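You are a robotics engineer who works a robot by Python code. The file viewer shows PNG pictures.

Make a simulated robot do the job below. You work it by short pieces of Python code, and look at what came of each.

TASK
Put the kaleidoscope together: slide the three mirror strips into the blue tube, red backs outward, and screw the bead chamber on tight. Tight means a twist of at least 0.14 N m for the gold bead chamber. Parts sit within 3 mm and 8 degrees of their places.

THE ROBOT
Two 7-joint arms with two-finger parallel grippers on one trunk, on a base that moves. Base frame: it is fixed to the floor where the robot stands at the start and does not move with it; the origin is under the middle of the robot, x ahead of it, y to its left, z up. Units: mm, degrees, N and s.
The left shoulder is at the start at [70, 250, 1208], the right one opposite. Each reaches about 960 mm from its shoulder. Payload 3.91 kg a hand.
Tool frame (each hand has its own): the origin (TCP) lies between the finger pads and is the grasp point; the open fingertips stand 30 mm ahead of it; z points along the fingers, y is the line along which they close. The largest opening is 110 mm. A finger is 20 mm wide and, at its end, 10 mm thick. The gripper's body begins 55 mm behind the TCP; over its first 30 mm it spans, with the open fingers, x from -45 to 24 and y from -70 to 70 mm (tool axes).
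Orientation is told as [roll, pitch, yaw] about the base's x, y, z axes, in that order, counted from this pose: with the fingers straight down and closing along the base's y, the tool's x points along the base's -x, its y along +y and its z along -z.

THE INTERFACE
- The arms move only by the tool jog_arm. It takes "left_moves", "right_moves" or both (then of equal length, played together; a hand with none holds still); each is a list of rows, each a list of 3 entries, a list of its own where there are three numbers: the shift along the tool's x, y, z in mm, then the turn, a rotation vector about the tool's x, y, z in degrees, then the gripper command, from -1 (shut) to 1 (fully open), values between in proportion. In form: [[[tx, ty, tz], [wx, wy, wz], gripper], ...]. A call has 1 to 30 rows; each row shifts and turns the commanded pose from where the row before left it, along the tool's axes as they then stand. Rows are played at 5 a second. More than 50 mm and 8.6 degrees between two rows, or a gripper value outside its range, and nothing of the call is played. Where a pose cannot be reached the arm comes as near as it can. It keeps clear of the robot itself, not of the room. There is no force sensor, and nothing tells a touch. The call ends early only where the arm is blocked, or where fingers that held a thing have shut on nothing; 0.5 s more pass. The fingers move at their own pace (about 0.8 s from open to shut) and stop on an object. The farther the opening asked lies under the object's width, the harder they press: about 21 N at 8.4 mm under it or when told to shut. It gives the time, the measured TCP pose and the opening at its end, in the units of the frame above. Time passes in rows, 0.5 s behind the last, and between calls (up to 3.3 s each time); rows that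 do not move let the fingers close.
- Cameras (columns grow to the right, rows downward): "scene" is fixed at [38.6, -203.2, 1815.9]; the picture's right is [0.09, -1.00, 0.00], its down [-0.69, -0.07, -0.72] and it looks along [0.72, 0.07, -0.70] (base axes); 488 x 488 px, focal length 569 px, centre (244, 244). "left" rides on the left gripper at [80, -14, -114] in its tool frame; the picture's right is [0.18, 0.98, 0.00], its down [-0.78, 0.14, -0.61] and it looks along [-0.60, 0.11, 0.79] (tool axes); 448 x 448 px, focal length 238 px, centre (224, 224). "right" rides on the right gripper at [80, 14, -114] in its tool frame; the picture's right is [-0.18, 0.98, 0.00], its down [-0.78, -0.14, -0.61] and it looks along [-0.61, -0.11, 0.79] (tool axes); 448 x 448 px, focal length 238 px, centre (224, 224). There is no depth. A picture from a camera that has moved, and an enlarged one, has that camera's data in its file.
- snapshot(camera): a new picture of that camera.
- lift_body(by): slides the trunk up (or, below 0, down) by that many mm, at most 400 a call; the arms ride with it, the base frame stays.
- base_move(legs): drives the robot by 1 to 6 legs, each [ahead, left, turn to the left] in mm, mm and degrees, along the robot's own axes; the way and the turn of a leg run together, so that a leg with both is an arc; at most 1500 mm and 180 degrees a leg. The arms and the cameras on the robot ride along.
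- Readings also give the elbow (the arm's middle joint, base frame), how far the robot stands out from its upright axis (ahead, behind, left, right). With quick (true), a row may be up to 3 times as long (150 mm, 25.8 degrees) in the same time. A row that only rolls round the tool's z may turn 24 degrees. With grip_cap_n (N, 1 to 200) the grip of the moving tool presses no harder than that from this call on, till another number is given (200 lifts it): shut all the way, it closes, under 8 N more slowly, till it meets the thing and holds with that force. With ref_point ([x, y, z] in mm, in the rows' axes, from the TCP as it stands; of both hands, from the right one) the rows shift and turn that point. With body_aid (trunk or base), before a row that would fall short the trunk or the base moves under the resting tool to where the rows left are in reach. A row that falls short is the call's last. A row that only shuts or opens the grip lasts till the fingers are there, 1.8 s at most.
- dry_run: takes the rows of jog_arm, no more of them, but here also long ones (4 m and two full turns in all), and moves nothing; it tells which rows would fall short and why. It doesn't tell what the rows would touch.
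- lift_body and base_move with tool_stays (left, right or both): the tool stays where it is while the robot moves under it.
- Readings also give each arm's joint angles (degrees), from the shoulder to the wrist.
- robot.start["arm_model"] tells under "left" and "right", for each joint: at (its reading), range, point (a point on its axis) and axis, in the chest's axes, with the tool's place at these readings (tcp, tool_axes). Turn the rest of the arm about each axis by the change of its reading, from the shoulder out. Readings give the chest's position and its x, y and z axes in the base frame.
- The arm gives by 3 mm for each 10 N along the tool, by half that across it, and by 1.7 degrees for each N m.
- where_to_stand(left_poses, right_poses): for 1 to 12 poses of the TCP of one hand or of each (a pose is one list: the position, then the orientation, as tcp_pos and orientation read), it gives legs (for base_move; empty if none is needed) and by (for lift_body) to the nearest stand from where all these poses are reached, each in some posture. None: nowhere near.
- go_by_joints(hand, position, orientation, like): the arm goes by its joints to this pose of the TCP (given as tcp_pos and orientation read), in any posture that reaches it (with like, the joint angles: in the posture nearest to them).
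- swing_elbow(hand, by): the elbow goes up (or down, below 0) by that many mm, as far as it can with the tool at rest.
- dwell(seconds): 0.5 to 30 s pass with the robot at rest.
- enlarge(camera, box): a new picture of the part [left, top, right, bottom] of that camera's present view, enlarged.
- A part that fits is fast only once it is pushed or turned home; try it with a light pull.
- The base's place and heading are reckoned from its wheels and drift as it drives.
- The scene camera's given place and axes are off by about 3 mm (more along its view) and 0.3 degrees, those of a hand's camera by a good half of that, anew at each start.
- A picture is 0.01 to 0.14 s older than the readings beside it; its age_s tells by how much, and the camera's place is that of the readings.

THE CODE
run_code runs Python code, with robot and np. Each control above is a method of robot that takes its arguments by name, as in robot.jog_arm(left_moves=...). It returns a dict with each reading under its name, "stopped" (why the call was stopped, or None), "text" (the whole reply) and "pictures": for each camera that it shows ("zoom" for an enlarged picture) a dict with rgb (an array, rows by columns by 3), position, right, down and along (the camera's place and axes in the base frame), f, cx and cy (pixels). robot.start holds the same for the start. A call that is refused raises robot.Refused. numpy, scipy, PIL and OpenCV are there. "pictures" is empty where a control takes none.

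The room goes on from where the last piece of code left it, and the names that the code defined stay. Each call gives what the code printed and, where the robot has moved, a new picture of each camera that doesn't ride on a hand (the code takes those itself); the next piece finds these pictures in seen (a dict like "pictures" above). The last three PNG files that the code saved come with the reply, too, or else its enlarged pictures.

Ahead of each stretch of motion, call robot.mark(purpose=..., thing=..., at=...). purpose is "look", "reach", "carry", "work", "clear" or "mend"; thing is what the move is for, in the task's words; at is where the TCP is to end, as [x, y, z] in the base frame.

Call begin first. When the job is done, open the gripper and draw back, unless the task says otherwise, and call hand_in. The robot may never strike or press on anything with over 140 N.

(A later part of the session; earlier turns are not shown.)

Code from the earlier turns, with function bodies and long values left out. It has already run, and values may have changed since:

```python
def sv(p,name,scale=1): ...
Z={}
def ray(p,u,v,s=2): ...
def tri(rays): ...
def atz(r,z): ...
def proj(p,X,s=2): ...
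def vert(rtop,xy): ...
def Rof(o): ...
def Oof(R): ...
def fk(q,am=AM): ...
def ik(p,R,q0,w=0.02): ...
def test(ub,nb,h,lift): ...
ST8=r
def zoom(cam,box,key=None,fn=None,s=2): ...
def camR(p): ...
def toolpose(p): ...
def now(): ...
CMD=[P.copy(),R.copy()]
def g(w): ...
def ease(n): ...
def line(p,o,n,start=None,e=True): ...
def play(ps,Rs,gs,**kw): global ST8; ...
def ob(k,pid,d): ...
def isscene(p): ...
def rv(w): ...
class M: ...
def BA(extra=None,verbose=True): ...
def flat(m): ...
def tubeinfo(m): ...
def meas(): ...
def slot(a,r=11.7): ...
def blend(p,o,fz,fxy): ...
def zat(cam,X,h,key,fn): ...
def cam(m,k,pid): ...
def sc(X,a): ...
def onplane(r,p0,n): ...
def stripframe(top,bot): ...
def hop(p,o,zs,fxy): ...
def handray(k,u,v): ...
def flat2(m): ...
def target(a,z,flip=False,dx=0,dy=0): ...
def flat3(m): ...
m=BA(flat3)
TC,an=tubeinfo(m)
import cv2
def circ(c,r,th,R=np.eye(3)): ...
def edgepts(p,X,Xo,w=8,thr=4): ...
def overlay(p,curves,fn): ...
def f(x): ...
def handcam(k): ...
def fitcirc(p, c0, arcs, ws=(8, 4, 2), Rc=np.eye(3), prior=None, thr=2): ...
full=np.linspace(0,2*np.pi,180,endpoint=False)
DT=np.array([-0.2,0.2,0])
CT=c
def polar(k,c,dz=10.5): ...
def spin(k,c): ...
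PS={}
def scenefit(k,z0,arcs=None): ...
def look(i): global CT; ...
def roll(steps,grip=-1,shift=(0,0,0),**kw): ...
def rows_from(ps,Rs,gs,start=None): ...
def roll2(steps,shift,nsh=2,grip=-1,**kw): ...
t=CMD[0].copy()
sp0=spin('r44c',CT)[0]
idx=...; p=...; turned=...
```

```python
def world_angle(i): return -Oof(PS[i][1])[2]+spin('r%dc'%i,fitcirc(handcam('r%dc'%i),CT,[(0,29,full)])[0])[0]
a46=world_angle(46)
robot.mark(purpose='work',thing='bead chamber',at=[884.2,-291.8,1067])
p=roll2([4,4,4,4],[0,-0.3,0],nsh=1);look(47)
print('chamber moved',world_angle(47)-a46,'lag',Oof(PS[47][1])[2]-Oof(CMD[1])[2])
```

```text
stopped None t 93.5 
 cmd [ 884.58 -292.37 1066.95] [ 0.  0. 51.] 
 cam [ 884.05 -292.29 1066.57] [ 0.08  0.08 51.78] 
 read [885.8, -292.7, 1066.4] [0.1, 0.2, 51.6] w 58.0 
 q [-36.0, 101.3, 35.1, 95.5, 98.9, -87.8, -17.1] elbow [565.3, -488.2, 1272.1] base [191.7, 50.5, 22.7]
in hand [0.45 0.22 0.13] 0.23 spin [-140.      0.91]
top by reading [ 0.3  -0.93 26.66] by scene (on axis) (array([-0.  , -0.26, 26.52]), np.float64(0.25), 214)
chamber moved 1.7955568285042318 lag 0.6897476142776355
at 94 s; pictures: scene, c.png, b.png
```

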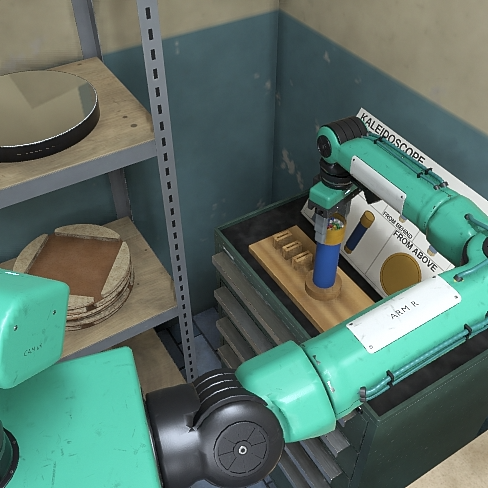

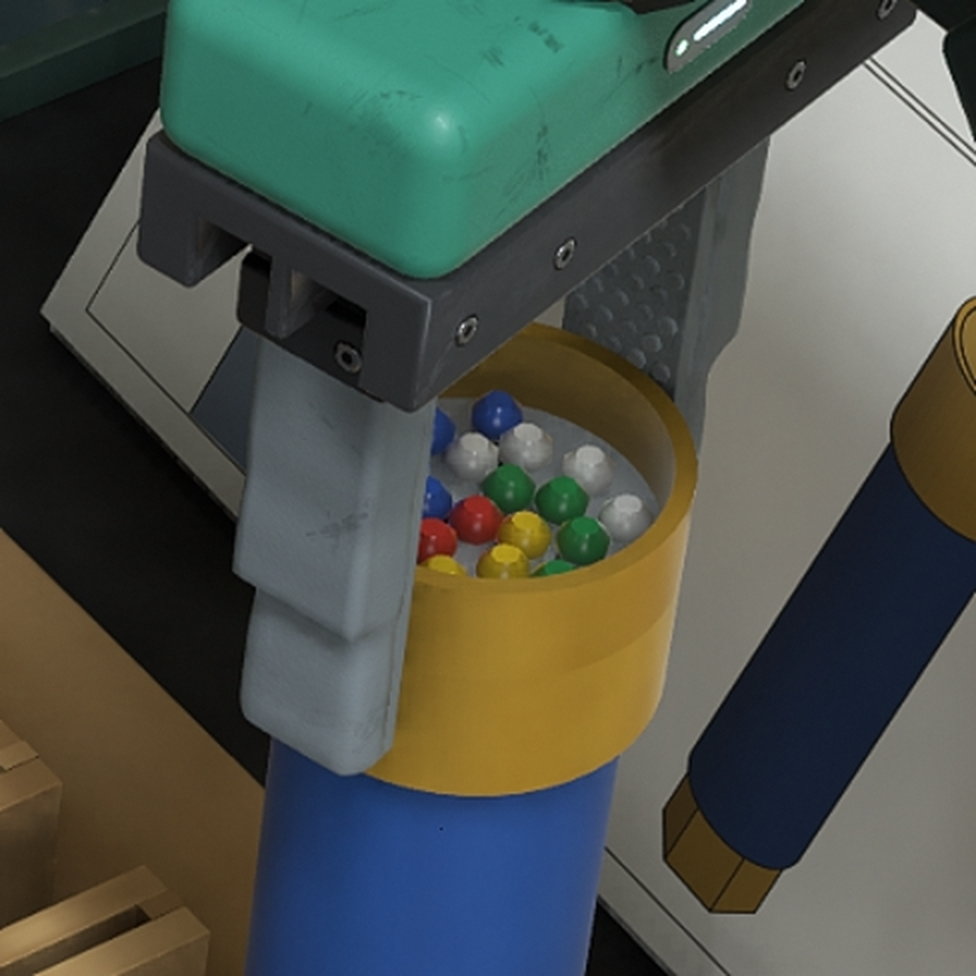

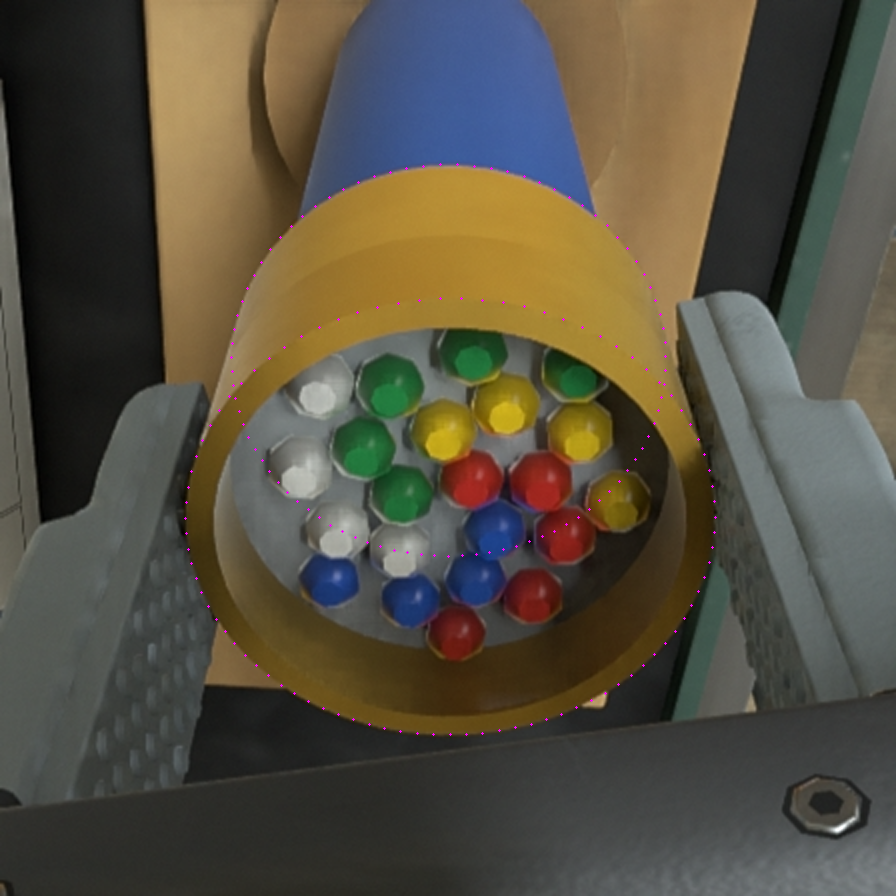

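```python
t=CMD[0]+[-35,-15,110]
robot.mark(purpose='clear',thing='bead chamber',at=list(map(float,t.round(1))))
ps,Rs=blend(t,Oof(CMD[1]),[0,0,.06,.22,.45,.7,.9,1],[0,0,0,0,.1,.4,.8,1])
p=play(ps,Rs,1);sv(p,'a.png',2)
zoom('scene',[298,190,366,258],'s_end','b.png');zoom('scene',[240,180,420,360],'s_end2','c.png')
print(scenefit('s_end',26.2))
# bead pattern angle in the fixed camera, before and after letting go
cs=cam(m,'s_end','S');c=TC+DT+scenefit('s_end',26.2)[0]
A=np.asarray(Z['s_end']['rgb'],np.float32)[195:290,225:335];B=np.asarray(Z['s_r47']['rgb'],np.float32)[195:290,225:335]
cc,W=cv2.findTransformECC(A[...,2].copy(),B[...,2].copy(),np.eye(2,3,dtype=np.float32),cv2.MOTION_EUCLIDEAN);print(cc,np.degrees(np.arctan2(W[1,0],W[0,0])),W[:,2])
print('board corner predicted',proj(cam(m,'s_end2','S'),m.X['bc2']))
```

```text
stopped None t 96.0 
 cmd [ 849.58 -307.37 1176.95] [ 0.  0. 51.] 
 cam [ 851.45 -306.14 1178.31] [-0.07 -0.21 51.03] 
 read [852.4, -306.7, 1180.1] [-0.2, -0.2, 51.0] w 110.3 
 q [-24.1, 98.6, 41.2, 96.8, 100.0, -105.3, -15.4] elbow [547.0, -498.8, 1268.6] base [191.7, 50.5, 22.7]
(array([-0.  , -0.17, 26.13]), np.float64(0.24), 259)
0.9757715290498536 0.46353844 [ 0.77 -0.69]
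board corner predicted [ 47.79 356.72]
at 96 s; pictures: scene, a.png, b.png, c.png
```

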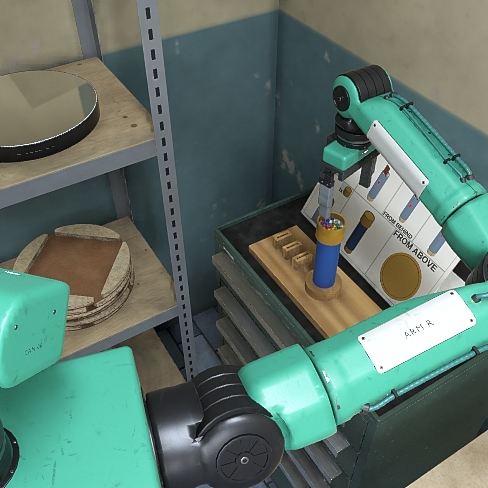

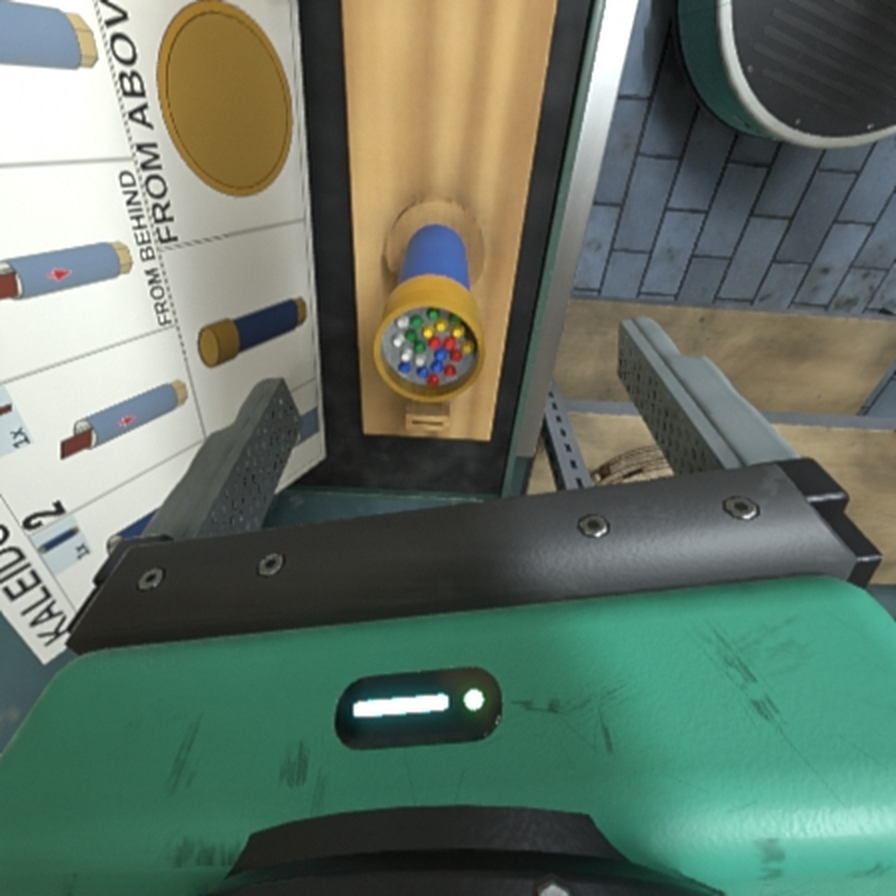

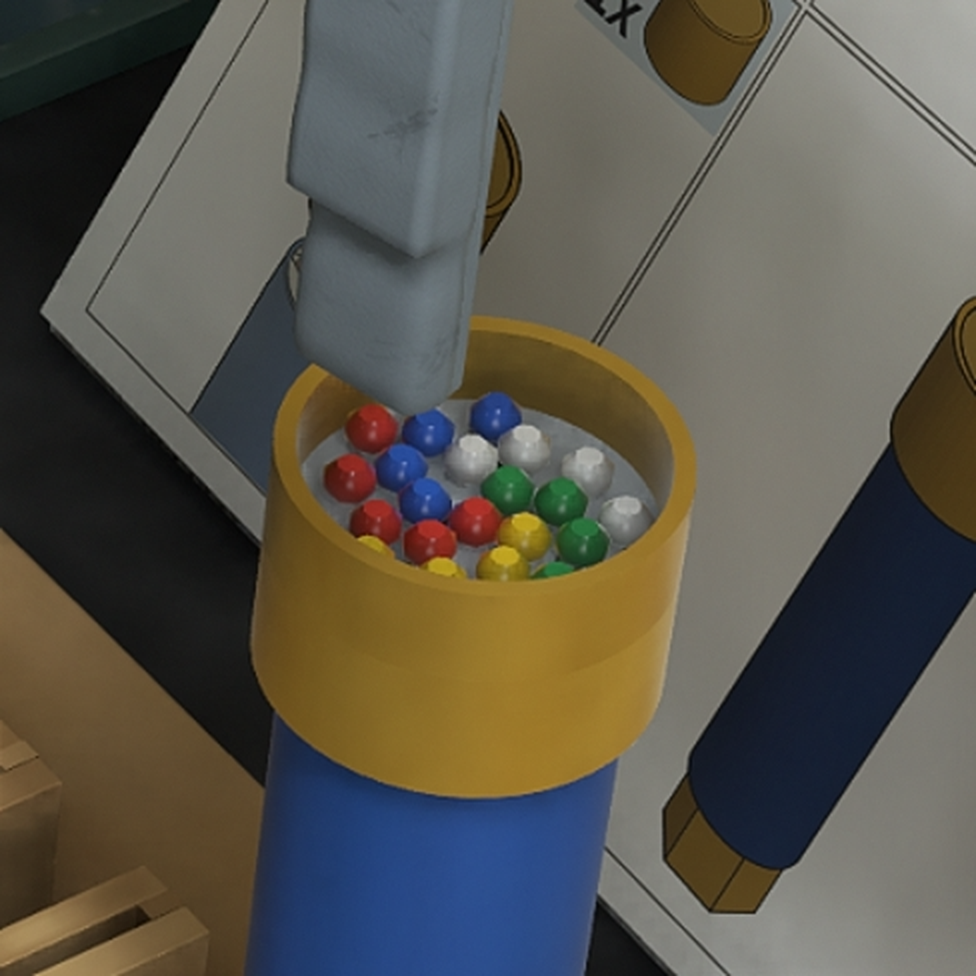

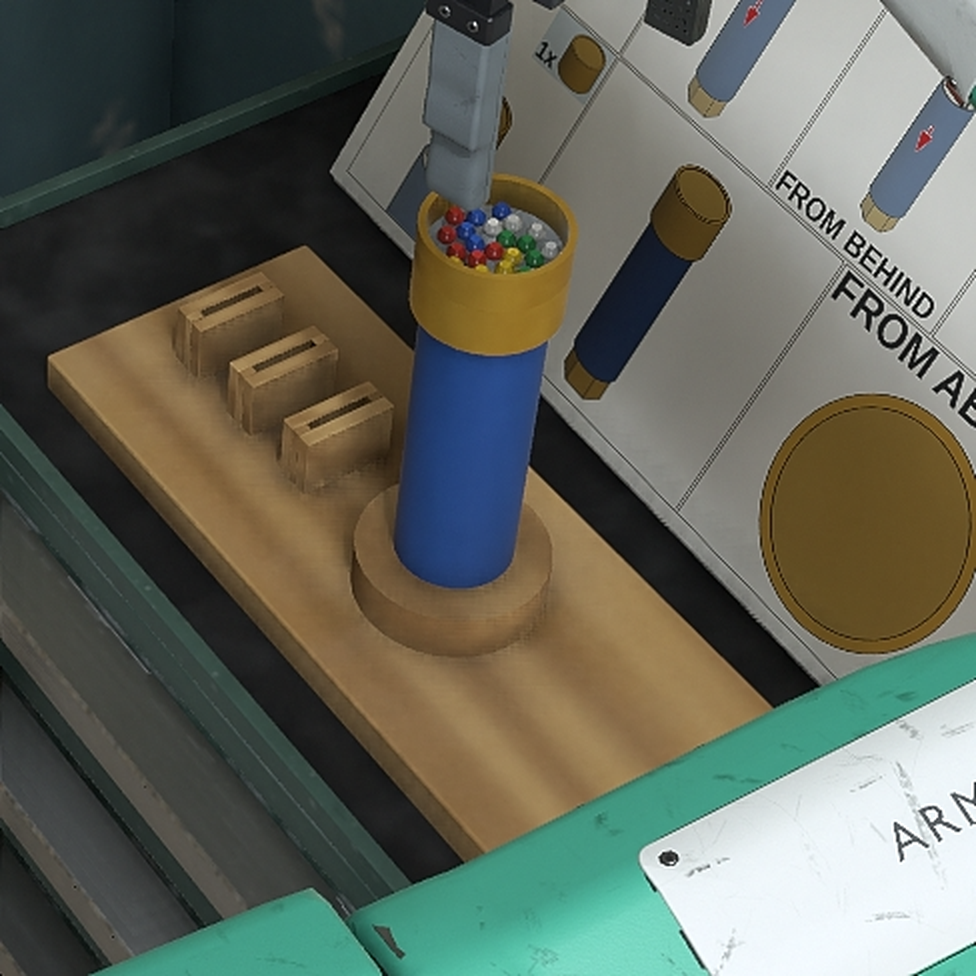

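Request:
hand_in()

```text
Handed in.
```

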